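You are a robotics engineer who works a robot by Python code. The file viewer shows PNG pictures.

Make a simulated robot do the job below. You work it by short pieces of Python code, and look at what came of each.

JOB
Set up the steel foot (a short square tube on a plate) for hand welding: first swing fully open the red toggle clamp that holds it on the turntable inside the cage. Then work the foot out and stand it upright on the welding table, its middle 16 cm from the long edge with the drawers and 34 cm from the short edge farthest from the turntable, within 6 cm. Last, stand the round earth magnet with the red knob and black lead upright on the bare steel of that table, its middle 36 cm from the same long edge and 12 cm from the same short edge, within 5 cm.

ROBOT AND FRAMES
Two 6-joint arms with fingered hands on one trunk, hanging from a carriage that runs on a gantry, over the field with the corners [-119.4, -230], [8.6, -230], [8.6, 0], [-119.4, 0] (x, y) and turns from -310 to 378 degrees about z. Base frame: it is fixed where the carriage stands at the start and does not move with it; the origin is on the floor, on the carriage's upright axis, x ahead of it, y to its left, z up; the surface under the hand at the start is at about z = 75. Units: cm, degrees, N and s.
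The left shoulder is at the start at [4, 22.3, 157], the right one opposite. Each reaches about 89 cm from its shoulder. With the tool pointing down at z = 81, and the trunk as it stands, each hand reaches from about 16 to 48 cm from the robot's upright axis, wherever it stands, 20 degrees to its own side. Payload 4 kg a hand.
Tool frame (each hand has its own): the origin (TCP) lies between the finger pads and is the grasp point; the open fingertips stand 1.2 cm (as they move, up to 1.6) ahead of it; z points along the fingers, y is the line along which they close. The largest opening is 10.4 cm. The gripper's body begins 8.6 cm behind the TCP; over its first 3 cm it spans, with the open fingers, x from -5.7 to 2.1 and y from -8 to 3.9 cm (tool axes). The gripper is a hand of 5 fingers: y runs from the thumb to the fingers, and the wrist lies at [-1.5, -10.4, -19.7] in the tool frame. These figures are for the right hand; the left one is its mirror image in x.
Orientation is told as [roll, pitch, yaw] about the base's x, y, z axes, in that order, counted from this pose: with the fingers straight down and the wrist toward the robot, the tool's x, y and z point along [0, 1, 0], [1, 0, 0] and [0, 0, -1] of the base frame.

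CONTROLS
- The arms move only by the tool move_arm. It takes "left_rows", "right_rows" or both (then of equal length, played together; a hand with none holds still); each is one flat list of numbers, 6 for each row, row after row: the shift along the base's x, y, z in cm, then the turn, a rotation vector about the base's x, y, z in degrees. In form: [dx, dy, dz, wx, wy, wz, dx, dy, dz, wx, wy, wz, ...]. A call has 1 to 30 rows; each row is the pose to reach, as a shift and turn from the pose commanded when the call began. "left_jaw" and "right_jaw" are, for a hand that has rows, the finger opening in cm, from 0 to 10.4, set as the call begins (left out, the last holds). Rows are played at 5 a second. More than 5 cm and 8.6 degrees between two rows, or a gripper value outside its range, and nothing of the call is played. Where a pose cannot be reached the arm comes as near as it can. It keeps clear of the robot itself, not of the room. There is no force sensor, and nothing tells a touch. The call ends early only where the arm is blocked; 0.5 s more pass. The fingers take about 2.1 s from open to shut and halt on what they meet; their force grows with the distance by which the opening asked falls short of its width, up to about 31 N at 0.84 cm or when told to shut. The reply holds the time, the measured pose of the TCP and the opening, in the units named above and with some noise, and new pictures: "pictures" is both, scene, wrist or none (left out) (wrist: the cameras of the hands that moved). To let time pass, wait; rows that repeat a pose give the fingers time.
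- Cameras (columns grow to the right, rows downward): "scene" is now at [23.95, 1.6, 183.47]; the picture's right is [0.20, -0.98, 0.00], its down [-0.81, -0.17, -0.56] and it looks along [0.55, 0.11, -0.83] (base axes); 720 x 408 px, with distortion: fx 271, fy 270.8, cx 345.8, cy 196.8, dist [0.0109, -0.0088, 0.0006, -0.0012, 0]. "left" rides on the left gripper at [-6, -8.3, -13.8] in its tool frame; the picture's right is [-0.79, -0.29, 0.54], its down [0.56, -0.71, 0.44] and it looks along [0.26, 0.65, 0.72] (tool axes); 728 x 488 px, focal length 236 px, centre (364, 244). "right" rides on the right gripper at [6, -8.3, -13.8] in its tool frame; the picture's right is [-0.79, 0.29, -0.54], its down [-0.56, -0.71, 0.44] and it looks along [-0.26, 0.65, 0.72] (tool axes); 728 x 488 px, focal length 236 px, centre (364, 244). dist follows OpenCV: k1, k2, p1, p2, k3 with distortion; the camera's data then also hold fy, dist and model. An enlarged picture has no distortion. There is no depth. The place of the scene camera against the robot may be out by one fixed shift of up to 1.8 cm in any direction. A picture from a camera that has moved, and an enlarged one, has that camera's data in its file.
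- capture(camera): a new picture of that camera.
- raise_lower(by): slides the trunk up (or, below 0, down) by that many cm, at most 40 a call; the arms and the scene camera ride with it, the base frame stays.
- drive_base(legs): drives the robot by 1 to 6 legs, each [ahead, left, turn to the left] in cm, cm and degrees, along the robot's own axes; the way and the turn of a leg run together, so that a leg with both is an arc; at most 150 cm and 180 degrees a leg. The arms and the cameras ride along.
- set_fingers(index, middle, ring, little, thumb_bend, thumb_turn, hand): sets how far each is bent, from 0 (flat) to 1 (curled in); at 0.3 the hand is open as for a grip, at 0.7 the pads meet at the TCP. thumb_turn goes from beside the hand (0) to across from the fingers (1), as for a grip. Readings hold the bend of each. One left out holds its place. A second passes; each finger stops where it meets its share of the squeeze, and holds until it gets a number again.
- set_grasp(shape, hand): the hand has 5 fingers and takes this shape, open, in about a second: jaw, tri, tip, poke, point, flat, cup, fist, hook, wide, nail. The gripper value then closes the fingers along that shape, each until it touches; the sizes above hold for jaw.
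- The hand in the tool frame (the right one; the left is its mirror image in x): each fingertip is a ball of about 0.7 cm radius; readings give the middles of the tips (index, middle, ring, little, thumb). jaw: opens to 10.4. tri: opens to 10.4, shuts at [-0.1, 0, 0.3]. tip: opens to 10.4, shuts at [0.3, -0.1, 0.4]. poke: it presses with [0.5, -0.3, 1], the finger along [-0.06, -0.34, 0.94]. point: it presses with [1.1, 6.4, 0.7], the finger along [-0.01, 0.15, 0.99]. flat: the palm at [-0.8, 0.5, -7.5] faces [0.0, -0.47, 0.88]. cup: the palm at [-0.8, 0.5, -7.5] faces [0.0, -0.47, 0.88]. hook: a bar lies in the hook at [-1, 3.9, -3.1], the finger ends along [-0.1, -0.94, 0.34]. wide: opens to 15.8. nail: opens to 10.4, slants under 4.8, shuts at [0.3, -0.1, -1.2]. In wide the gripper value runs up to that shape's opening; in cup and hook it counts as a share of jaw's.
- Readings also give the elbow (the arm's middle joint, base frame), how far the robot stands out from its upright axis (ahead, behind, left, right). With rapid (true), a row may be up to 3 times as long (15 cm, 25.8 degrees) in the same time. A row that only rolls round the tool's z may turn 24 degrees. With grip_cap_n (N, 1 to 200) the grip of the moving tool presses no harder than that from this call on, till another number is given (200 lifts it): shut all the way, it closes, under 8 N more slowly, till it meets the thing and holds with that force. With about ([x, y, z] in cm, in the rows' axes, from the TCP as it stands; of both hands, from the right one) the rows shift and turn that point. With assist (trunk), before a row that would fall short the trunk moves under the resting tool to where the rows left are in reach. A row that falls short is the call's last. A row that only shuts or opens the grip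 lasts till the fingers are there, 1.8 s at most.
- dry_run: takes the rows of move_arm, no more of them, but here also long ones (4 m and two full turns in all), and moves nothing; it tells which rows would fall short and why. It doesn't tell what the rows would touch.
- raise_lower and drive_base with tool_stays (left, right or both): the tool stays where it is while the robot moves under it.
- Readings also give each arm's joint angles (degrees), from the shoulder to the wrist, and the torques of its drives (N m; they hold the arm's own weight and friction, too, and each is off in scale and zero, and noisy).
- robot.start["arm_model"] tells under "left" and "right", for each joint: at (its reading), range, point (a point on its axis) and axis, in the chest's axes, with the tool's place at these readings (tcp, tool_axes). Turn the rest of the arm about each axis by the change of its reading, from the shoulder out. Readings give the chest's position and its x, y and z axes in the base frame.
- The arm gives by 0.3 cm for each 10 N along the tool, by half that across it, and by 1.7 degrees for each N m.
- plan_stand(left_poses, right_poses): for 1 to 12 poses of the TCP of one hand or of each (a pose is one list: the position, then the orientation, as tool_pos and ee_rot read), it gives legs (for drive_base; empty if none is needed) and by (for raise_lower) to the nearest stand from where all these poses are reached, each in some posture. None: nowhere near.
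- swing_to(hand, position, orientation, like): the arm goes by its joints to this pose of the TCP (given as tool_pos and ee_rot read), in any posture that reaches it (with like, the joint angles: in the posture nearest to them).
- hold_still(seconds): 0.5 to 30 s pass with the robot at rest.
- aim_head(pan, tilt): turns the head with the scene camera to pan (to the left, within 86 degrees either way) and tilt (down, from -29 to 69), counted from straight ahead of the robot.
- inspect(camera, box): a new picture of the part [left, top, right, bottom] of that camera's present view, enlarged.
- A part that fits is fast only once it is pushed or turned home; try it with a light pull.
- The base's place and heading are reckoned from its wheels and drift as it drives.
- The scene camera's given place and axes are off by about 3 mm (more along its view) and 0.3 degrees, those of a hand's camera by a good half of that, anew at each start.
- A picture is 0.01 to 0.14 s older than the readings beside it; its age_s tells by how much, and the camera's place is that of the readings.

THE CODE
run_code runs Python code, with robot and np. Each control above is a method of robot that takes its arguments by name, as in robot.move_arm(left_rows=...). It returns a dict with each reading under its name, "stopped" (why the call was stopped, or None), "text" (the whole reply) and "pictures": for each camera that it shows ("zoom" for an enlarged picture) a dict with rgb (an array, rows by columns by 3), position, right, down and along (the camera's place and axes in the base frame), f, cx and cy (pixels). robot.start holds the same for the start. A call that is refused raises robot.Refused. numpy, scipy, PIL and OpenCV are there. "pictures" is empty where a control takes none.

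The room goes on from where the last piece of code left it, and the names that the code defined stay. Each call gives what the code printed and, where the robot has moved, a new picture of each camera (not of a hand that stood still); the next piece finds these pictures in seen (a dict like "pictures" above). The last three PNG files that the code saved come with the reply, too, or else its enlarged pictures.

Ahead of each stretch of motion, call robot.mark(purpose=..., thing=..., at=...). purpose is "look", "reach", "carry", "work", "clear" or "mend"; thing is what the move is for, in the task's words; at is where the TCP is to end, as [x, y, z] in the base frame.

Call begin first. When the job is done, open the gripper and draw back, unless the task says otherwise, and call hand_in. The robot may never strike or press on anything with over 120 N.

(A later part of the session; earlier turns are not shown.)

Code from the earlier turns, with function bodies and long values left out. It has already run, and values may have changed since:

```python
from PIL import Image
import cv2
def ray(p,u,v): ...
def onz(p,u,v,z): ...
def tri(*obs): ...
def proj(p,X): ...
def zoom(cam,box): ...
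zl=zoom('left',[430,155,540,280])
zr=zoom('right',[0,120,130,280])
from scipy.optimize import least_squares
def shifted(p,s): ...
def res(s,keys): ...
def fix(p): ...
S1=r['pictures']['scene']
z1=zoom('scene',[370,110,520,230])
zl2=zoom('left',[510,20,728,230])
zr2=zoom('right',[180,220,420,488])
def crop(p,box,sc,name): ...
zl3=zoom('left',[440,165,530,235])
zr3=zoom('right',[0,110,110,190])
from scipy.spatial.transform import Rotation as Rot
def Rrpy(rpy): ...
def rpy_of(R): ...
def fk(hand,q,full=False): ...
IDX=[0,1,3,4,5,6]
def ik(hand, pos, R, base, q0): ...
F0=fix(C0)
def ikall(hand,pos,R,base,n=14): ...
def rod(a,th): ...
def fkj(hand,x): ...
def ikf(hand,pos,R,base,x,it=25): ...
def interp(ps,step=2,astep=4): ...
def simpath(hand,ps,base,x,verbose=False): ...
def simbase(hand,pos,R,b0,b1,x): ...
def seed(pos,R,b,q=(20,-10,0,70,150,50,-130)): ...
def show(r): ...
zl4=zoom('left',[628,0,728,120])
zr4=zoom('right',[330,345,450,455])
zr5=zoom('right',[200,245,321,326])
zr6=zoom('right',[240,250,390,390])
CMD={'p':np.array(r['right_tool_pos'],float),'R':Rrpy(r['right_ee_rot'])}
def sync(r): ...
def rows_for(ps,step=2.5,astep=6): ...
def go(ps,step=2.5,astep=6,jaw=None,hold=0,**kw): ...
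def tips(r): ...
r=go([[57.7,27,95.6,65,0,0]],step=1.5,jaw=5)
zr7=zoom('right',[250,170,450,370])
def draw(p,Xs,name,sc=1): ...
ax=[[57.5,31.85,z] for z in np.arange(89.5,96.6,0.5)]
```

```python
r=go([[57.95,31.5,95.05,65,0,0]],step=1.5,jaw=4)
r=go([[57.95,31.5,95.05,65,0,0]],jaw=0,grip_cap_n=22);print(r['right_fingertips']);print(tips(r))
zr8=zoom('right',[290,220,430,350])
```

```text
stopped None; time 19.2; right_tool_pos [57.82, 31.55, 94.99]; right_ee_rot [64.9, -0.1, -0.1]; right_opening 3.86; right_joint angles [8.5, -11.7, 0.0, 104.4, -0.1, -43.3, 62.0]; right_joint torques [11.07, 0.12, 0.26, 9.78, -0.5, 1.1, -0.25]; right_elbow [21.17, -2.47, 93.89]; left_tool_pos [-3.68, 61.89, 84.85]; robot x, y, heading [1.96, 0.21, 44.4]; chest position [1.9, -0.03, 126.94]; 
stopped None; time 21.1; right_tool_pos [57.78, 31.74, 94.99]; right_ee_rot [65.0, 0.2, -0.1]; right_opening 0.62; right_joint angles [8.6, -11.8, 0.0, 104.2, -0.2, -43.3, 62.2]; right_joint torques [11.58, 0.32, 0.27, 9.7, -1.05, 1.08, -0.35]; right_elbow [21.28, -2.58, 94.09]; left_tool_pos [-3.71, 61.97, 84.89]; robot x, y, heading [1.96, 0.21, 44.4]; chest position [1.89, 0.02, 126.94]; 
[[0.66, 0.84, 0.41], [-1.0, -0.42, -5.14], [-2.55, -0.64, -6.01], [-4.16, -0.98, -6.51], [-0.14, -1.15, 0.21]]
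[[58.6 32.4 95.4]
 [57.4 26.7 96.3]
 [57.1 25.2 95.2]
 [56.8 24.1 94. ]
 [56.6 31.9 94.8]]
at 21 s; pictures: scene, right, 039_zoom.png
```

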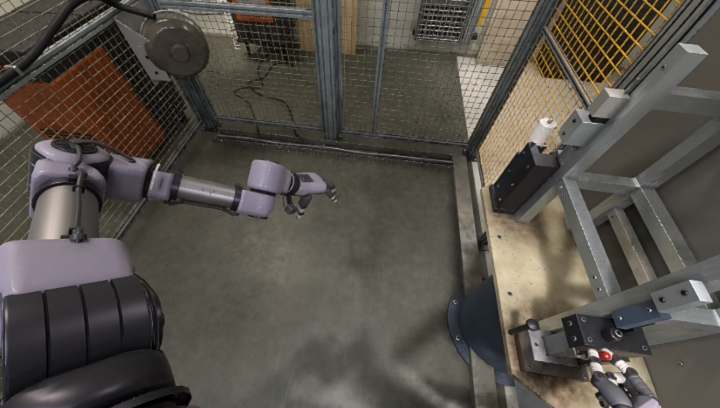

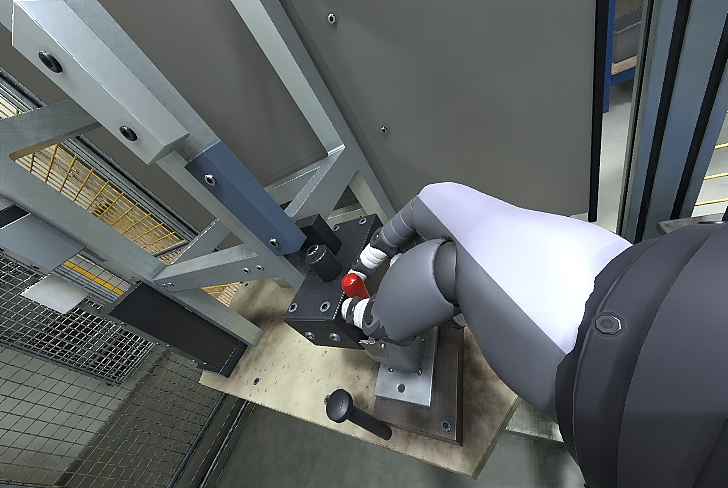

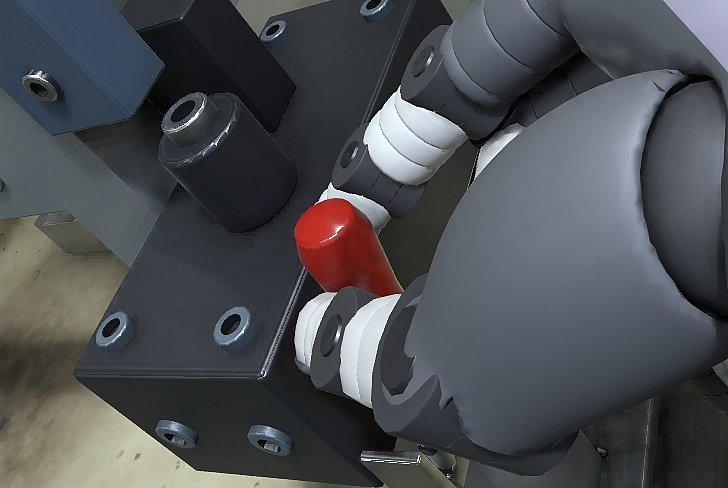

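```python
PIV=np.array([57.35,31.9,89.45]);P0=CMD['p'].copy();h0=np.array([0,-0.2,5.75])
def arcp(th,roll=65):
    return list(P0+rod([1,0,0],np.radians(th))@h0-h0)+[roll,0,0]
robot.mark(purpose='work',thing='red toggle clamp',at=arcp(50)[:3])
r=go([arcp(t) for t in (5,12,20,28,36,44,50)]);print(CMD['p']);print(tips(r))
zr9=zoom('right',[290,220,430,350]);zs9=zoom('scene',[530,310,650,400])
```

```text
stopped None; time 23.0; right_tool_pos [57.84, 27.3, 92.82]; right_ee_rot [64.9, 0.0, -0.1]; right_opening 0.0; right_joint angles [2.6, -6.0, 0.0, 108.0, 5.0, -40.9, 63.0]; right_joint torques [8.6, 2.0, 0.29, 8.42, -1.0, 0.41, -0.37]; right_elbow [21.0, -7.35, 92.88]; left_tool_pos [-3.69, 61.94, 84.87]; robot x, y, heading [1.96, 0.21, 44.4]; chest position [1.9, 0.0, 126.94]; 
[57.95       27.16668693 92.84281987]
[[57.8 27.7 93.2]
 [57.5 22.3 94.1]
 [57.2 20.8 92.9]
 [56.8 19.8 91.7]
 [57.5 27.3 92.5]]
at 23 s; pictures: scene, right, 042_zoom.png, 043_zoom.png
```

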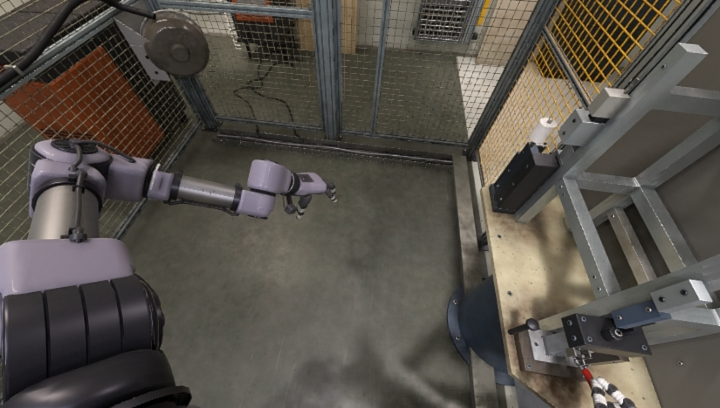

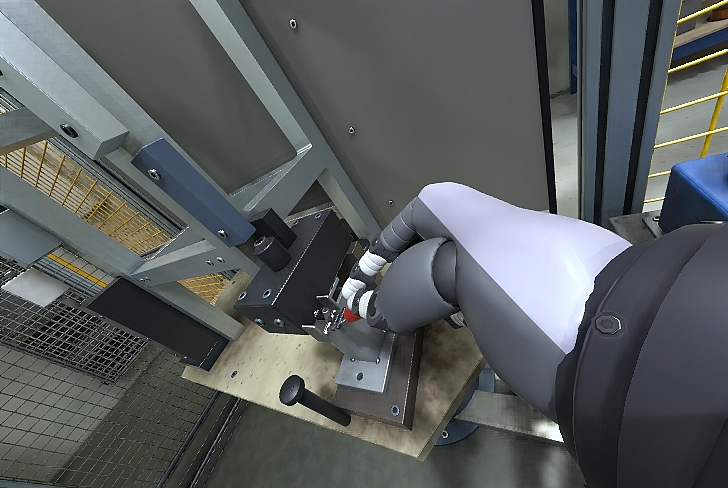

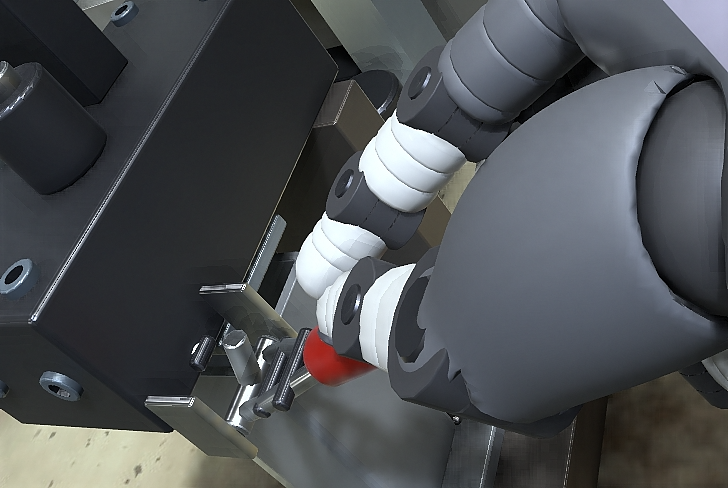

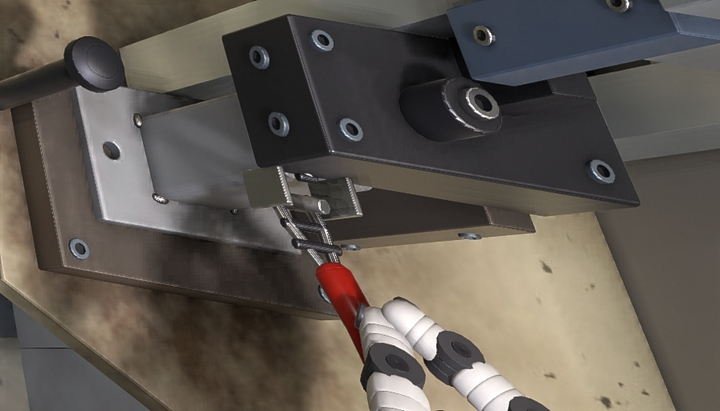

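```python
def onx(p,u,v,x):
    o,d=ray(p,u,v); return o+d*(x-o[0])/d[0]
def ony(p,u,v,y):
    o,d=ray(p,u,v); return o+d*(y-o[1])/d[1]
known=[((55.82,33.28,94.8),(331,152)),((55.79,33.29,90.19),(257,166)),((55.4,32.05,78.0),(104,220)),((56.52,35.45,78.1),(111,150)),((58.5,33.44,78.2),(160,198))]
f=lambda s:np.concatenate([proj(shifted(zs9,s),X)-uv for X,uv in known]+[0.5*(s-np.array([0.46,0.03,-1.13]))])
so=least_squares(f,[0,0,0]);print(so.x,so.fun.round(1))
SH2=so.x;Z9=shifted(zs9,SH2)
X=tri((Z9,333,272),(zr9,318,355));print(X)
v=X[0]-PIV;print(np.degrees(np.arctan2(-v[1],v[2])),np.hypot(v[1],v[2]))
for u,vv in[(333,272),(345,300),(357,325)]:
    v=onx(Z9,u,vv,57.6)-PIV;print(np.degrees(np.arctan2(-v[1],v[2])),np.hypot(v[1],v[2]))
v=onx(zr9,318,355,57.55)-PIV;print(np.degrees(np.arctan2(-v[1],v[2])),np.hypot(v[1],v[2]))
def hax(th):
    return [PIV+rod([1,0,0],np.radians(th))@(np.array([0.55,-0.27,7.0])*s) for s in np.linspace(0,1,8)]
draw(Z9,hax(70)+hax(80)+hax(90),'a.png',1.5);draw(zr9,hax(70)+hax(80)+hax(90),'b.png',1.5)
```

```text
[ 0.05421643  0.20976202 -0.76392468] [ 0.2  1.1  0.5 -0.3 -0.8 -2.1  0.1  0.5 -0.2  0.6 -0.2  0.1  0.2]
(array([57.23, 29.34, 91.05]), [0.05, 0.05])
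57.99461679191658 3.018873962258109
67.83591878269692 2.677033226819406
70.69911446659322 3.724533569522212
71.28032847367298 4.662281508169151
61.5502447737868 2.4040089939194997
at 23 s; pictures: a.png, b.png
```

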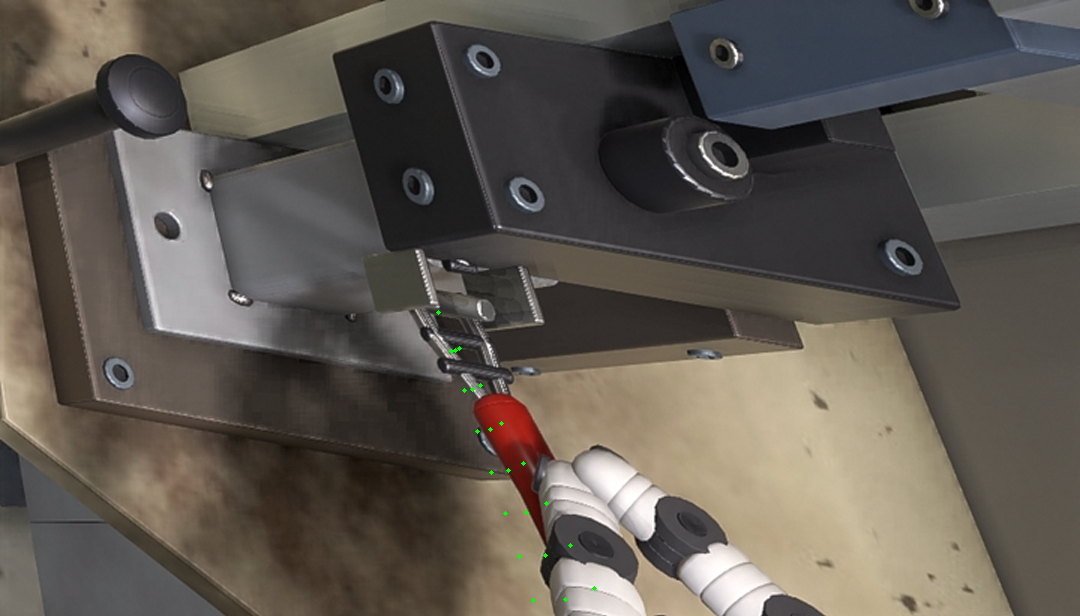

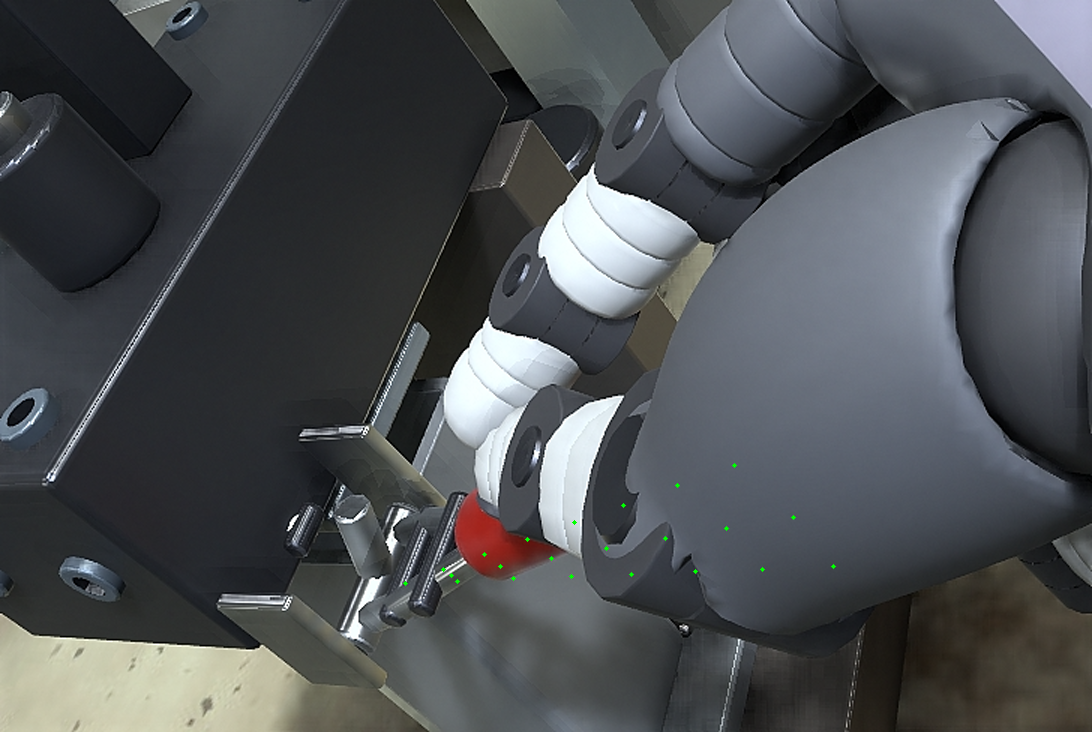

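```python
def redpos():
    z=zoom('scene',[530,310,650,400]);a=z['rgb'].astype(int)
    m=(a[...,0]>1.8*a[...,1]+15)&(a[...,0]>1.8*a[...,2]+15)&(a[...,0]>70)
    ys,xs=np.nonzero(m);o=np.argsort(ys)[:300]
    return z,np.array([xs[o].mean(),ys[o].mean()]).round(1)
def force(r,t0):
    x=np.array(r['right_joint angles'])[IDX];p,TR,J,ps=fkj('right',x)
    dt=(np.array(r['right_joint torques'])-t0)[IDX];W=np.array([.4,.4,.6,2,2,2])
    F=np.linalg.lstsq((J[:3].T/100)*W[:,None],dt*W,rcond=None)[0]
    return (rod([0,0,1],np.radians(r['robot x, y, heading'][2]))@F).round(1)
tfree=np.array([9.0,1.7,0.3,9.2,-0.6,1.1,-0.3])
print(force(r,tfree),redpos()[1])
robot.mark(purpose='work',thing='red toggle clamp',at=arcp(71)[:3])
for th in (57,64,71):
    r=go([arcp(th)]);F=force(r,tfree);z,rp=redpos();print(th,'F',F,'dev',(r['right_tool_pos']-CMD['p']).round(2),rp,tips(r)[[0,4]].tolist())
    if np.linalg.norm(F)>12:break
Image.fromarray(z['rgb']).save('a.png');zr10=zoom('right',[290,220,430,350]);Image.fromarray(zr10['rgb']).save('b.png')
```

```text
[ 0.8 -2.  -2.4] [331.6 268.4]
stopped None; time 23.7; right_tool_pos [57.82, 27.31, 92.96]; right_ee_rot [65.9, 0.0, -0.1]; right_opening 0.0; right_joint angles [2.1, -5.7, 0.0, 108.2, 5.7, -40.1, 63.2]; right_joint torques [1.75, 6.16, 0.36, 2.09, -2.44, -1.88, -0.85]; right_elbow [20.96, -7.91, 93.18]; left_tool_pos [-3.75, 62.22, 84.95]; robot x, y, heading [1.96, 0.22, 44.4]; chest position [1.8, 0.15, 127.01]; 
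57 F [  8.7  -7.8 -16. ] dev [-0.13  0.54  0.7 ] [334.1 275.6] [[57.2, 27.5, 93.4], [57.8, 27.3, 92.5]]
at 24 s; pictures: scene, a.png, b.png
```

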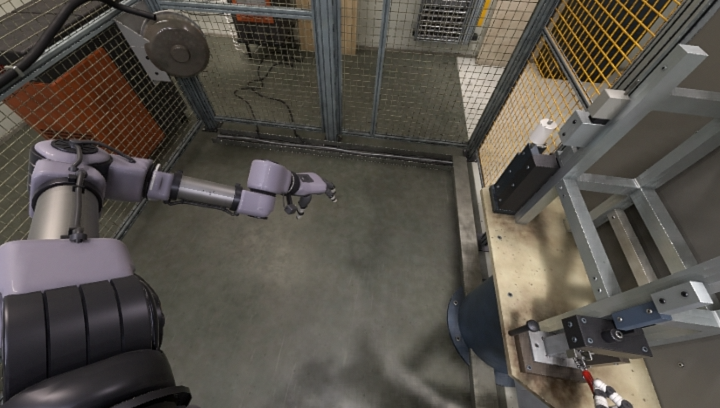

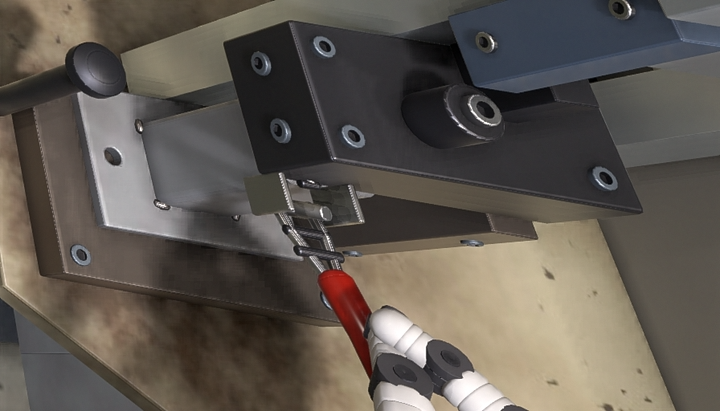

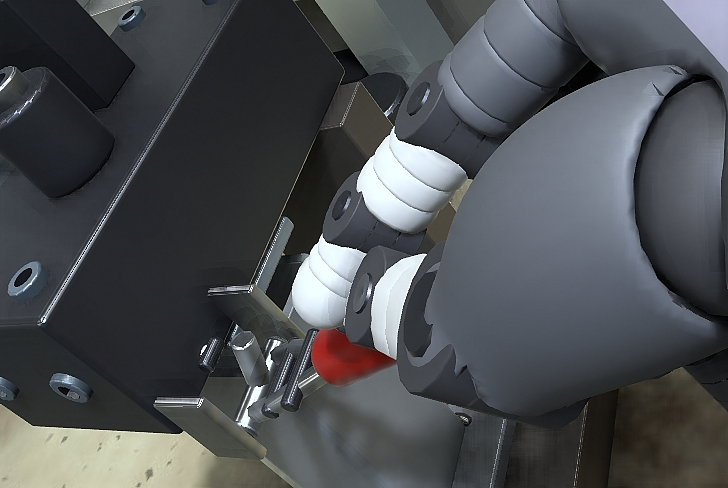

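```python
Bn=(1.9,0,44.4,126.94)
xx=np.array(r['right_joint angles'])[IDX]
print(simpath('right',[arcp(57),[58,26.6,94,65,0,0],[58.8,20,93,69,0,0],[60.4,20,86,78,0,0],[60.4,35.3,85,78,0,0],[60.4,19,85.3,78,0,0],[56,15,100,78,0,0]],Bn,xx,True))
print('display top',tri((zl2,430,257),(zr2,380,183)),tri((zl2,478,277),(zr2,358,235)))
robot.mark(purpose='clear',thing='red toggle clamp',at=[58.8,20,93])
r=go([[58,26.6,93.8,65,0,0],[58.8,20,93.3,69,0,0]],step=2)
robot.mark(purpose='reach',thing='steel foot',at=[60.4,35.3,85])
r=robot.set_grasp(shape='tri',hand='right');print(r['right_fingertips'])
r=go([[60,20,87.5,76,0,0],[60.4,23,85.3,78,0,0]],step=2,jaw=6.5);print(r['right_fingertips'],tips(r))
zr11=zoom('right',[190,200,390,400]);zr12=zoom('right',[220,210,340,310])
```

```text
[58.  26.6 94. ] [65.  0.  0.] [  2.  -5. 111.   5. -43.  64.] 0.0 8.74 elbow [21. -8. 93.] wr [ 48.   8. 101.]
[58.8 20.  93. ] [69.  0.  0.] [ -7.   8. 115.  14. -34.  71.] 0.0 7.99 elbow [ 23. -17.  93.] wr [48.  1. 99.]
[60.4 20.  86. ] [78.  0.  0.] [ -6.  10.  99.  37. -14.  55.] 0.01 3.38 elbow [ 24. -18.  93.] wr [50.  0. 89.]
[60.4 35.3 85. ] [78.  0.  0.] [ 12.  -7.  77.  28. -12.  48.] 0.0 2.7 elbow [25. -3. 94.] wr [50. 16. 88.]
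[60.4 19.  85.3] [78.  0.  0.] [ -7.  11.  99.  40. -13.  53.] 0.0 3.09 elbow [ 24. -19.  93.] wr [50. -1. 88.]
[ 56.  15. 100.] [78.  0.  0.] [-17.  18. 128.  11. -29.  89.] 0.0 8.55 elbow [ 23. -25.  95.] wr [ 46.  -5. 103.]
(np.float64(0.01), np.float64(2.7), np.float64(9.7), np.float64(16.4), array([-17.14105986,  17.50308027, 127.64844109,  11.06618906,
       -28.58496808,  89.05451727]))
display top (array([62.28,  6.4 , 81.39]), [0.02, 0.02]) (array([58.65,  6.07, 80.94]), [0.02, 0.02])
stopped None; time 25.4; right_tool_pos [58.79, 20.05, 93.43]; right_ee_rot [69.1, -0.1, -0.1]; right_opening 0.0; right_joint angles [-6.3, 7.5, 0.0, 114.8, 13.5, -35.1, 71.3]; right_joint torques [7.55, 5.05, 0.31, 9.67, -0.78, 1.07, -0.28]; right_elbow [22.78, -17.0, 92.87]; left_tool_pos [-3.81, 62.1, 84.62]; robot x, y, heading [1.96, 0.21, 44.4]; chest position [1.77, -0.09, 127.0]; 
[[0.93, 5.03, 0.54], [-1.0, 5.42, 0.4], [-2.61, -0.74, -5.57], [-4.16, -0.96, -6.15], [0.0, -5.48, 0.3]]
stopped None; time 27.9; right_tool_pos [60.39, 23.03, 85.14]; right_ee_rot [78.0, -0.1, 0.1]; right_opening 6.4; right_joint angles [-2.3, 5.8, 0.0, 95.0, 37.8, -14.4, 50.0]; right_joint torques [7.87, 5.04, 0.35, 10.29, -0.54, 0.9, -0.27]; right_elbow [24.03, -14.55, 92.7]; left_tool_pos [-3.79, 62.11, 84.63]; robot x, y, heading [1.96, 0.21, 44.4]; chest position [1.77, -0.09, 127.0]; 
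[[0.9, 4.01, 0.43], [-0.94, 3.95, 0.48], [-2.58, -0.68, -5.54], [-4.16, -0.96, -6.15], [-0.06, -4.01, 0.3]] [[64.4 23.6 85.9]
 [64.3 23.3 84.1]
 [59.7 17.1 83.8]
 [59.4 16.1 82.3]
 [56.4 23.3 85. ]]
at 28 s; pictures: scene, right, 053_zoom.png, 054_zoom.png
```

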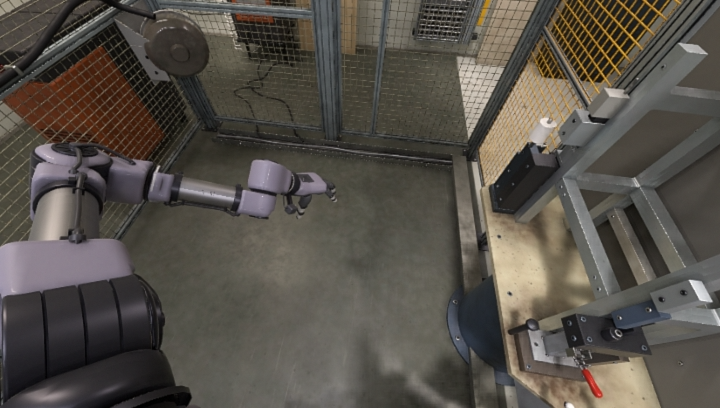

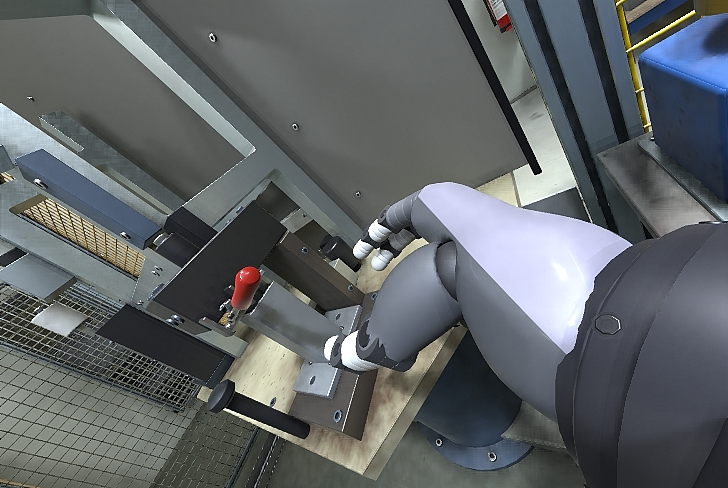

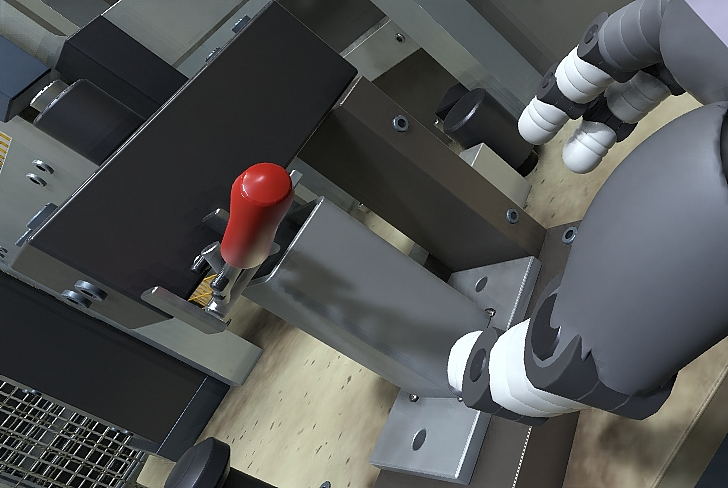

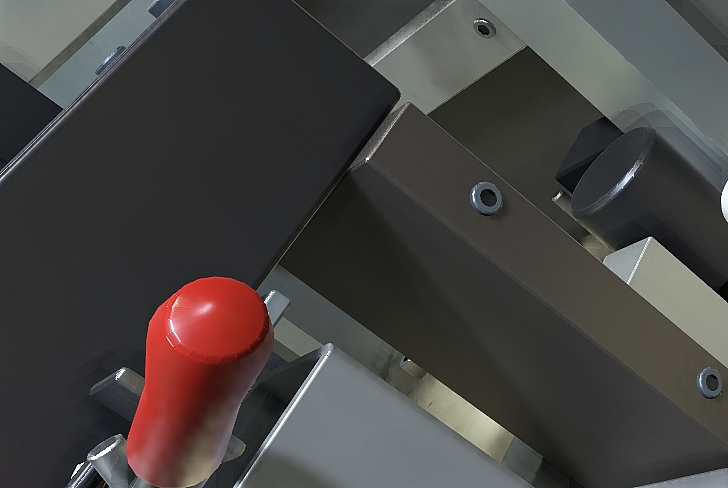

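```python
zr13=zoom('right',[215,265,305,345]);zs13=zoom('scene',[530,320,650,405])
Z13=shifted(zs13,SH2)
X=onx(zr12,215,316,57.9);v=X-PIV;print(X,np.degrees(np.arctan2(-v[1],v[2])),np.hypot(v[1],v[2]))
print('tube top BR',ony(zr11,322,198,33.55),'FR',ony(zr11,268,284,33.55),'FL',onx(zr11,243,293,58.4))
print('pad',ony(zr12,281,295,33.6),ony(zr12,290,303,33.6))
print('plateFR',onz(zr11,456,477,78),'FL',onz(zr11,369,461,78),'BR',onz(zr11,534,257,78))
```

```text
[57.9        25.20918888 91.68382399] 71.53766776308703 7.053858732822056
tube top BR [62.06252275 33.55       88.18686396] FR [58.23161267 33.55       88.07357204] FL [58.4        37.07216096 87.81138637]
pad [62.39387708 33.6        89.56751764] [62.3673527  33.6        89.32926689]
plateFR [55.46279138 32.31187652 78.        ] FL [55.47101978 39.17661114 78.        ] BR [65.32159855 32.2085024  78.        ]
at 28 s; pictures: 056_zoom.png, 057_zoom.png
```

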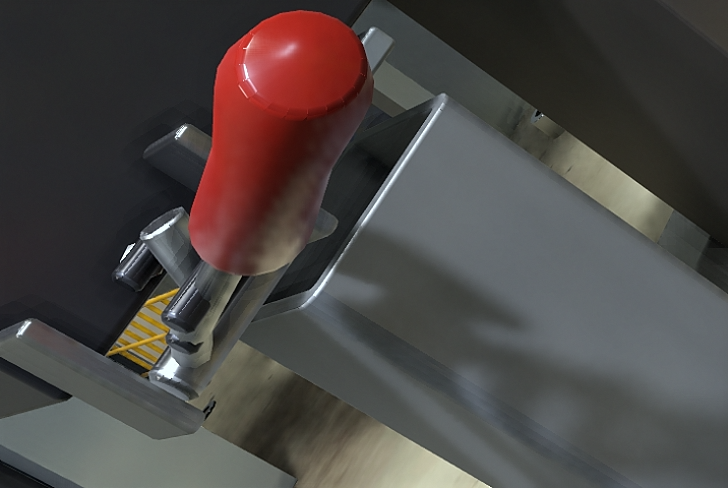

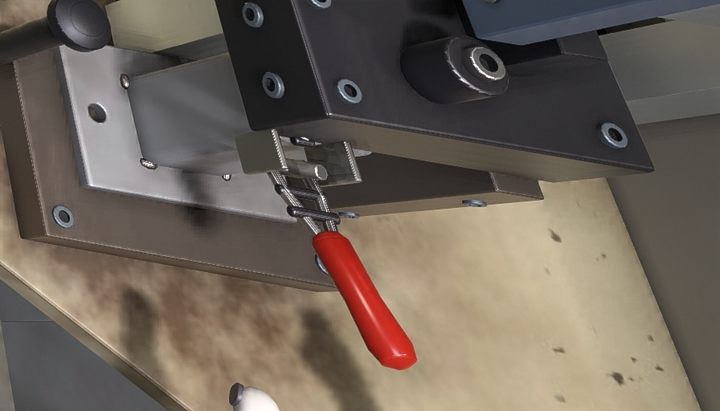

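```python
r=go([[60.15,31.2,85.0,78,0,0]],step=1.2,jaw=5.2);print(r['right_fingertips'],tips(r))
zr14=zoom('right',[270,190,450,400]);zs14=zoom('scene',[510,320,630,405])
```

```text
stopped None; time 29.9; right_tool_pos [60.13, 31.21, 84.96]; right_ee_rot [77.9, 0.0, 0.1]; right_opening 5.2; right_joint angles [7.2, -3.5, 0.0, 84.4, 31.3, -13.7, 47.2]; right_joint torques [11.1, 2.01, 0.15, 10.43, -0.57, 0.89, -0.24]; right_elbow [23.9, -6.56, 93.24]; left_tool_pos [-3.79, 62.07, 84.61]; robot x, y, heading [1.97, 0.21, 44.4]; chest position [1.78, -0.11, 127.0]; 
[[0.95, 3.3, 0.43], [-1.04, 3.36, 0.38], [-2.58, -0.68, -5.54], [-4.26, -1.03, -6.07], [0.03, -3.32, 0.34]] [[63.4 31.8 85.8]
 [63.5 31.4 83.9]
 [59.5 25.3 83.6]
 [59.1 24.4 82.1]
 [56.8 31.5 84.9]]
at 30 s; pictures: scene, right, 059_zoom.png, 060_zoom.png
```

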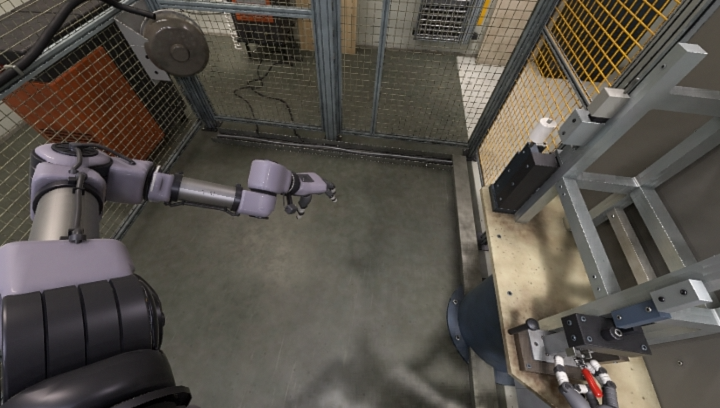

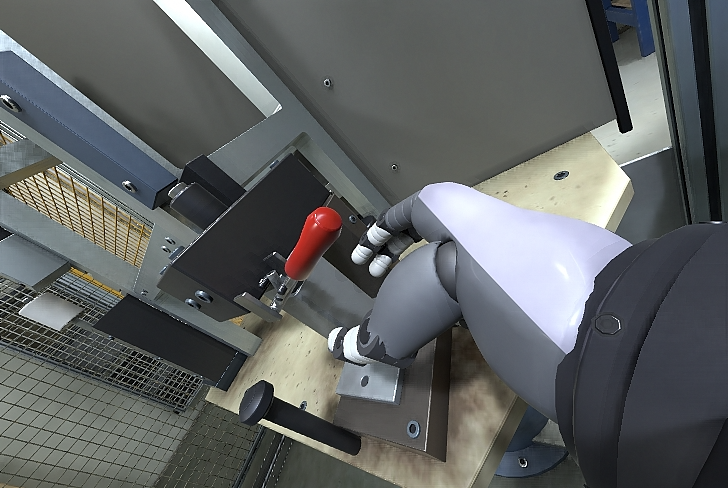

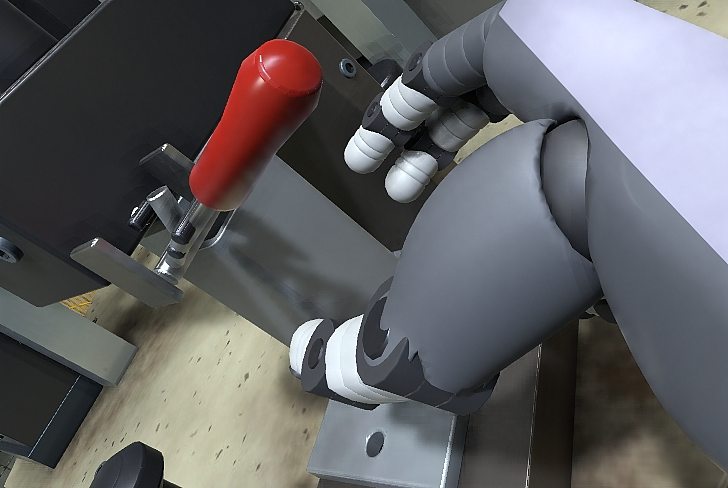

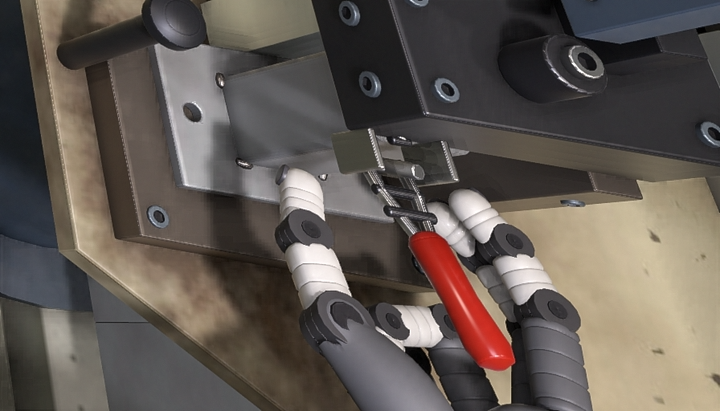

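```python
Z14=shifted(zs14,SH2)
print('idx tip',onz(Z14,467,206,85.8),'DIP',onz(Z14,505,244,86.2),'PIP',onz(Z14,548,313,86.7))
print('mid tip',onz(Z14,440,217,83.9),'DIP',onz(Z14,483,255,84.3))
print('thumb tip',onz(Z14,300,188,84.9))
print('stand top front',onz(Z14,592,173,90.2),onz(Z14,641,197,90.2),onz(Z14,596,191,90.2))
```

```text
idx tip [63.15238578 31.8432822  85.8       ] DIP [63.97926662 30.51245296 86.2       ] PIP [64.46118443 28.07785909 86.7       ]
mid tip [63.2257616  31.53610254 83.9       ] DIP [64.32914196 30.22368154 84.3       ]
thumb tip [56.56742437 31.54619933 84.9       ]
stand top front [65.44885661 33.15152385 90.2       ] [67.11572566 32.5392031  90.2       ] [65.34308468 32.47195655 90.2       ]
at 30 s; pictures: none, as the robot has not moved
```

```python
r=go([[59.95,34.8,84.95,78,0,0]],step=0.9,jaw=4.8);print(tips(r));t_free=np.array(r['right_joint torques'])
r=go([[60.1,34.8,84.95,78,0,0]],jaw=0,grip_cap_n=200);print(r['right_fingertips'],tips(r),force(r,t_free))
zr15=zoom('right',[240,190,450,430]);zs15=zoom('scene',[510,320,630,405])
```

```text
stopped None; time 31.2; right_tool_pos [59.63, 34.61, 84.8]; right_ee_rot [77.7, 0.0, -0.1]; right_opening 4.77; right_joint angles [11.3, -6.9, 0.0, 78.6, 27.6, -11.5, 47.6]; right_joint torques [14.76, -0.47, 0.14, 9.73, -0.33, 0.9, -0.33]; right_elbow [24.28, -3.54, 94.06]; left_tool_pos [-3.78, 61.81, 84.72]; robot x, y, heading [1.96, 0.2, 44.4]; chest position [1.75, -0.11, 126.97]; 
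[[62.7 35.1 85.5]
 [62.6 34.8 83.8]
 [58.9 28.6 83.5]
 [58.6 27.7 82. ]
 [56.5 34.9 84.8]]
stopped None; time 31.9; right_tool_pos [59.89, 34.73, 84.78]; right_ee_rot [77.8, -0.2, -0.5]; right_opening 4.14; right_joint angles [11.4, -7.0, 0.0, 78.3, 26.4, -11.2, 48.6]; right_joint torques [14.67, -0.33, 0.19, 9.36, -0.38, 0.85, -0.33]; right_elbow [24.41, -3.49, 94.09]; left_tool_pos [-3.81, 61.83, 84.72]; robot x, y, heading [1.96, 0.21, 44.4]; chest position [1.74, -0.09, 126.97]; 
[[0.78, 3.09, 0.39], [-1.06, 2.93, 0.27], [-2.58, -0.68, -5.54], [-4.23, -0.98, -6.17], [-0.01, -2.56, 0.34]] [[63.  35.2 85.5]
 [62.8 34.7 83.7]
 [59.2 28.8 83.4]
 [58.9 27.8 81.9]
 [57.3 35.1 84.7]] [ 1.   0.6 -0.9]
at 32 s; pictures: scene, right, 064_zoom.png, 065_zoom.png
```

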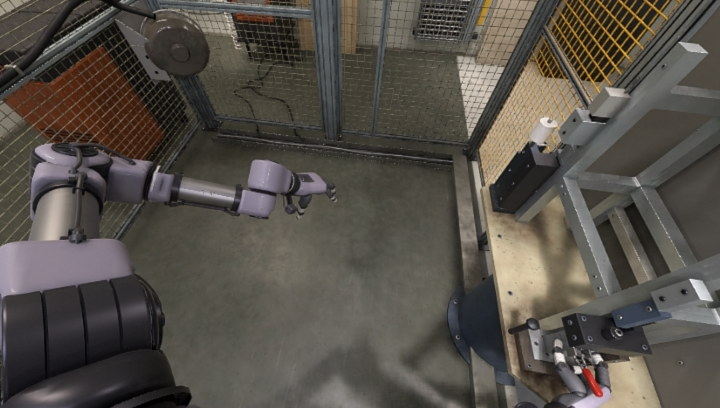

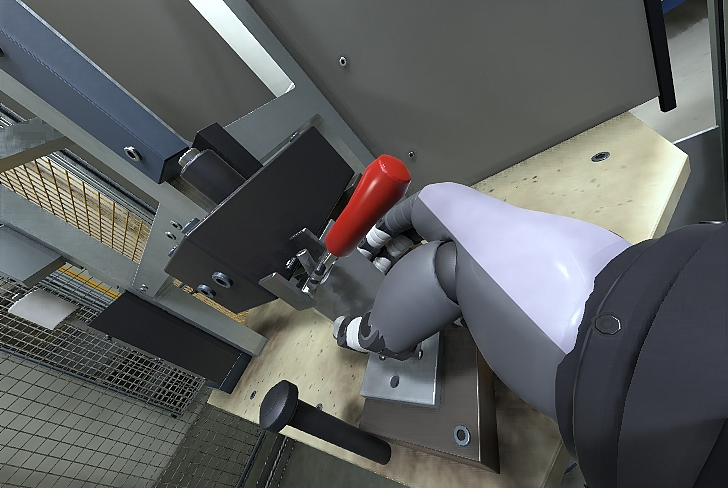

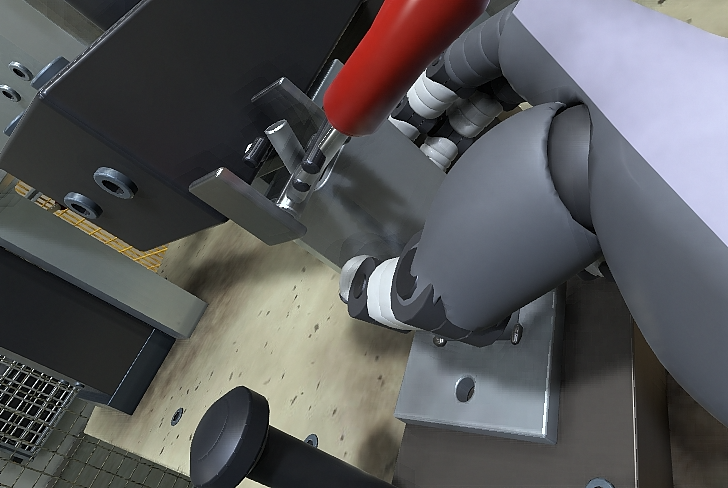

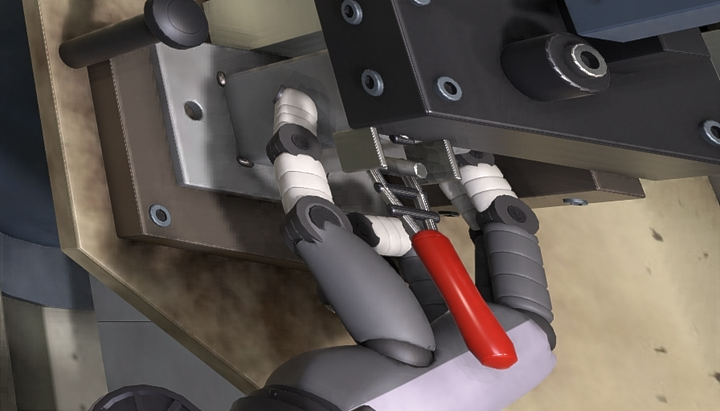

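```python
robot.mark(purpose='work',thing='steel foot',at=[59.9,19,85.6])
tf=np.array([11.5,1.0,0.2,10.0,-0.55,0.9,-0.25])
r=go([[59.95,34.6,85.3,78,0,0],[59.9,33.8,85.5,78,0,0],[59.9,32.3,85.5,78,0,0]],step=0.8);print(r['right_fingertips'],tips(r),force(r,tf))
zr16=zoom('right',[240,190,450,430]);zs16=zoom('scene',[510,320,630,405])
```

```text
stopped None; time 34.1; right_tool_pos [59.74, 32.28, 85.47]; right_ee_rot [77.9, 0.0, 0.1]; right_opening 3.14; right_joint angles [8.0, -5.0, 0.0, 84.1, 27.7, -14.2, 49.5]; right_joint torques [16.98, 1.3, 0.24, 14.72, -0.35, 2.75, -0.03]; right_elbow [23.98, -5.72, 93.52]; left_tool_pos [-3.72, 61.9, 84.78]; robot x, y, heading [1.96, 0.21, 44.4]; chest position [1.76, -0.09, 127.0]; 
[[0.8, 2.8, 0.39], [-0.98, 2.77, 0.19], [-2.72, -0.41, -6.58], [-4.37, -0.67, -7.08], [-0.08, -1.94, 0.24]] [[62.5 32.8 86.2]
 [62.5 32.3 84.5]
 [59.3 25.3 84.2]
 [59.1 24.4 82.7]
 [57.8 32.5 85.3]] [ 0.9 -0.6  9.2]
at 34 s; pictures: scene, right, 068_zoom.png, 069_zoom.png
```

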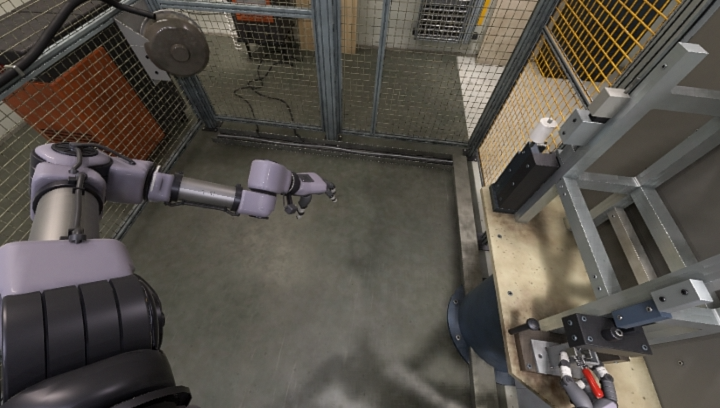

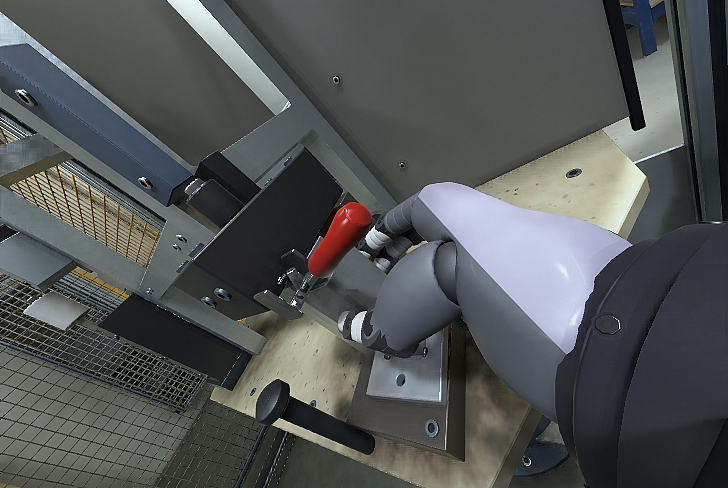

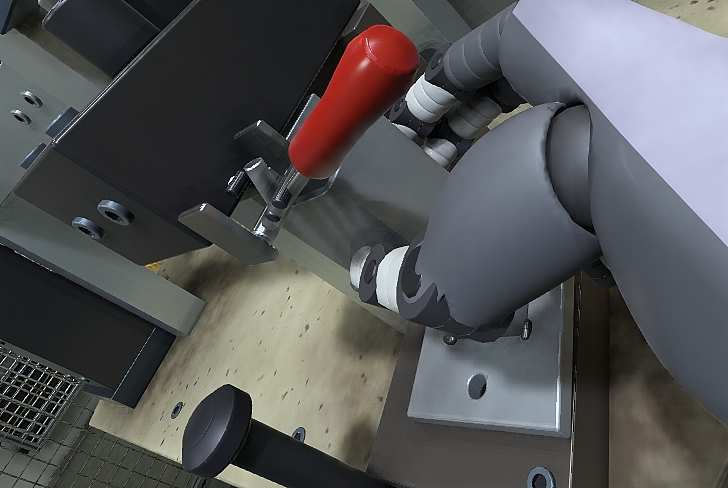

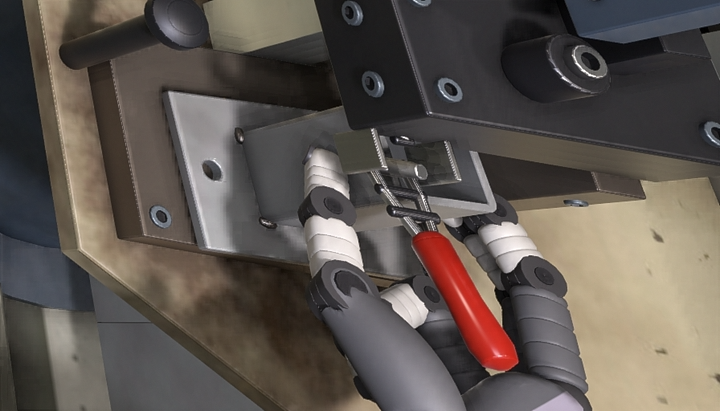

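```python
F1=fix(S1)
print('end post foot',onz(F1,493,257,0),' fence rail',onz(F1,470,233,15))
print('welder top corners',tri((F0,545,266),(F1,339,207)),tri((F0,628,281),(F1,375,175)))
print('welder handle',tri((F0,579,339),(F1,388,225)),tri((F0,590,377),(F1,409,239)))
Z1=fix(z1)
for zt in (88,90,92,94): print(zt,'can rim',onz(Z1,462,122,zt).round(1),onz(Z1,405,112,zt).round(1),onz(Z1,518,135,zt).round(1))
print('can bottom',onz(Z1,391,190,75),onz(Z1,430,220,75),onz(Z1,470,208,75))
print('welder front',onz(F1,414,270,96),onz(F1,452,219,96))
```

```text
end post foot [  -0.28654709 -150.46287504    0.        ]  fence rail [  21.5637467  -146.95863027   15.        ]
welder top corners (array([ 70.25, -59.91,  91.01]), [0.13, 0.13]) (array([ 66.9 , -80.4 ,  97.19]), [0.15, 0.15])
welder handle (array([ 48.62, -65.71,  90.87]), [0.4, 0.4]) (array([ 38.05, -63.09,  94.99]), [0.15, 0.15])
88 can rim [  43.2 -141.3   88. ] [  51.2 -137.8   88. ] [  35.2 -143.9   88. ]
90 can rim [  42.7 -138.5   90. ] [  50.6 -135.    90. ] [  34.9 -141.    90. ]
92 can rim [  42.3 -135.6   92. ] [  50.  -132.3   92. ] [  34.6 -138.1   92. ]
94 can rim [  41.9 -132.8   94. ] [  49.4 -129.5   94. ] [  34.3 -135.3   94. ]
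can bottom [  47.93838885 -134.81184009   75.        ] [  39.88455984 -132.32440486   75.        ] [  36.01205172 -139.22673879   75.        ]
welder front [ 30.23072732 -53.06862523  96.        ] [ 29.9004807  -81.22355759  96.        ]
at 34 s; pictures: none, as the robot has not moved
```

```python
xx=np.array(r['right_joint angles'])[IDX]
out=[[59.9,32.3,85.5,78,0,0],[59.9,28,85.5,78,0,0],[59.9,24,86.3,78,0,0],[59.6,21,88,78,0,0],[58.5,17,94,78,0,0],[56,9,112,78,0,-15]]
o=simpath('right',out,Bn,xx,True);print(o);xc=o[-1]
def toW(b,loc): return list(np.array([b[0],b[1],0])+rod([0,0,1],np.radians(b[2]))@np.array(loc[:3]))+[loc[3],loc[4],loc[5]+b[2]]
def toL(b,w): return list(rod([0,0,1],np.radians(-b[2]))@(np.array(w[:3])-np.array([b[0],b[1],0])))+[w[3],w[4],w[5]-b[2]]
cl=toL(Bn,out[-1]);print(np.round(cl,1))
for b,yaw in [((-6,-72,-25,127),-80),((-8,-85,-12,127),-70),((-12,-90,-10,127),-70),((-10,-80,-20,127),-75)]:
    print(b)
    print(simpath('right',[toW(b,cl),[38.5,-113,95,78,0,yaw],[38.5,-113,82.6,78,0,yaw],[31,-115,85,78,0,yaw]],b,xc,True))
xl=np.array(r['left_joint angles'])[IDX]
print(simpath('left',[[39.3,48.3,84.7,0,0,0],[38,36,112,0,-30,0]],(0,0,0,127),xl,True))
print(simpath('left',[[39.3,48.3,84.7,0,0,0],[36,38,112,0,0,0]],(0,0,0,127),xl,True))
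```

```text
[59.9 28.  85.5] [78.  0.  0.] [  3.  -1.  91.  31. -15.  50.] 0.0 3.48 elbow [ 23. -10.  93.] wr [49.  8. 88.]
[59.9 24.  86.3] [78.  0.  0.] [ -2.   4.  97.  32. -16.  54.] 0.0 3.74 elbow [ 23. -14.  93.] wr [49.  4. 89.]
[59.6 21.  88. ] [78.  0.  0.] [ -6.   7. 102.  30. -17.  60.] 0.0 4.16 elbow [ 23. -17.  93.] wr [49.  1. 91.]
[58.5 17.  94. ] [78.  0.  0.] [-13.  14. 115.  19. -22.  77.] 0.0 6.07 elbow [ 23. -22.  94.] wr [48. -3. 97.]
[ 56.   9. 112.] [ 78.   0. -15.] [-19.  30. 144. -14. -52. 122.] 1.54 2.57 elbow [ 27. -30.  98.] wr [ 41.  -7. 114.]
(np.float64(1.54), np.float64(2.57), np.float64(6.4), np.float64(0.0), array([-19.11539225,  29.63074447, 144.        , -13.69652347,
       -51.60601562, 122.23941479]))
[ 44.9 -31.4 112.   78.    0.  -59.4]
(-6, -72, -25, 127)
[  38.5 -113.    95. ] [ 78.   0. -80.] [ -3. -15. 107. -11. -23.  78.] 0.0 5.04 elbow [ -7. -86.  94.] wr [  17. -106.   98.]
[  38.5 -113.    82.6] [ 78.   0. -80.] [-3. -9. 84. -7. -2. 81.] 1.35 0.7 elbow [ -8. -90.  93.] wr [  17. -107.   85.]
[  31. -115.   85.] [ 78.   0. -80.] [-13.  -4.  96. -19.  -3.  98.] 0.64 0.9 elbow [-15. -90.  93.] wr [  10. -108.   88.]
(np.float64(1.35), np.float64(0.16), np.float64(19.2), np.float64(0.0), array([-12.93711606,  -3.65460796,  96.082128  , -18.64691616,
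        -3.13300995,  98.06675187]))
(-8, -85, -12, 127)
[  38.5 -113.    95. ] [ 78.   0. -70.] [-14. -23. 117.  -9. -22.  69.] 0.19 5.36 elbow [-10. -94.  96.] wr [  16. -110.   98.]
[  38.5 -113.    82.6] [ 78.   0. -70.] [-13. -13.  93. -11.   1.  81.] 1.78 0.09 elbow [-12. -99.  94.] wr [  16. -111.   85.]
[  31. -115.   85.] [ 78.   0. -70.] [-25. -12. 109.   1.  -4.  71.] 1.11 0.36 elbow [-18. -98.  95.] wr [   9. -112.   88.]
(np.float64(1.81), np.float64(0.09), np.float64(13.3), np.float64(0.0), array([-25.09682718, -11.86186634, 109.45796021,   0.87930525,
        -3.50901734,  71.28438676]))
(-12, -90, -10, 127)
[  38.5 -113.    95. ] [ 78.   0. -70.] [-10. -23. 110. -21. -17.  73.] 4.43 2.9 elbow [-12. -99.  95.] wr [  16. -113.   97.]
[  38.5 -113.    82.6] [ 78.   0. -70.] [  -9.   -4.   83. -133.  -10.  172.] 13.48 2.69 elbow [ -14. -110.   93.] wr [  16. -111.   86.]
[  31. -115.   85.] [ 78.   0. -70.] [ -22.   -0.   97. -125.   -9.  172.] 12.23 2.52 elbow [ -22. -111.   94.] wr [   9. -113.   88.]
(np.float64(13.48), np.float64(0.33), np.float64(41.7), np.float64(0.0), array([ -21.75178443,   -0.19591661,   96.76386731, -124.76611799,
         -9.10906239,  172.        ]))
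(-10, -80, -20, 127)
[  38.5 -113.    95. ] [ 78.   0. -75.] [ -4. -23. 108. -12. -22.  71.] 0.51 4.61 elbow [ -9. -90.  95.] wr [  17. -108.   98.]
[  38.5 -113.    82.6] [ 78.   0. -75.] [ -4. -14.  84. -12.   1.  81.] 1.43 0.06 elbow [-10. -94.  94.] wr [  17. -109.   85.]
[  31. -115.   85.] [ 78.   0. -75.] [-15. -12. 100. -11.  -4.  82.] 0.27 0.37 elbow [-17. -94.  94.] wr [   9. -110.   88.]
(np.float64(1.47), np.float64(0.0), np.float64(18.9), np.float64(0.0), array([-14.96713494, -12.34569733,  99.56320946, -11.38049312,
        -4.07950787,  82.19098804]))
[ 38.  36. 112.] [  0. -30.   0.] [-21.  60. 144.   5. -70.  56.] 11.46 0.76 elbow [  1.  54. 115.] wr [ 26.  35. 118.]
(np.float64(11.46), np.float64(0.13), np.float64(10.3), np.float64(0.0), array([-21.04146633,  60.46078459, 144.        ,   5.0303426 ,
       -70.25582593,  55.8354218 ]))
[ 36.  38. 112.] [0. 0. 0.] [ 16.  73. 144.  68. -98.  54.] 4.86 0.22 elbow [  8.  56. 123.] wr [ 32.  37. 133.]
(np.float64(7.36), np.float64(0.08), np.float64(17.6), np.float64(0.0), array([ 15.5295012 ,  73.42789675, 144.        ,  67.92929709,
       -98.32451876,  53.60085635]))
at 34 s; pictures: none, as the robot has not moved
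```

```python
r=go([[59.9,28,85.5,78,0,0],[59.9,24,86.2,78,0,0],[59.6,21,87.8,78,0,0],[58.8,18,92,78,0,0],[57.5,15,100,78,0,0]],step=1.5);print(r['right_fingertips'])
zr17=zoom('right',[150,190,470,460])
robot.mark(purpose='look',thing='welding table',at=[57.5,15,100])
r=robot.aim_head(pan=-86,tilt=35);S3=r['pictures']['scene']
```

```text
stopped None; time 38.2; right_tool_pos [57.53, 15.0, 99.98]; right_ee_rot [77.8, 0.0, 0.1]; right_opening 3.16; right_joint angles [-15.1, 19.8, 0.0, 125.5, 12.3, -28.4, 90.1]; right_joint torques [7.76, 9.24, 0.18, 14.14, -1.13, 3.52, 0.05]; right_elbow [24.27, -25.27, 94.92]; left_tool_pos [-3.72, 61.91, 84.78]; robot x, y, heading [1.97, 0.21, 44.4]; chest position [1.76, -0.08, 127.0]; 
[[0.8, 2.8, 0.39], [-0.94, 2.62, 0.35], [-2.72, -0.41, -6.58], [-4.37, -0.74, -7.1], [-0.04, -2.12, 0.37]]
at 41 s; pictures: scene, right, 072_zoom.png
```

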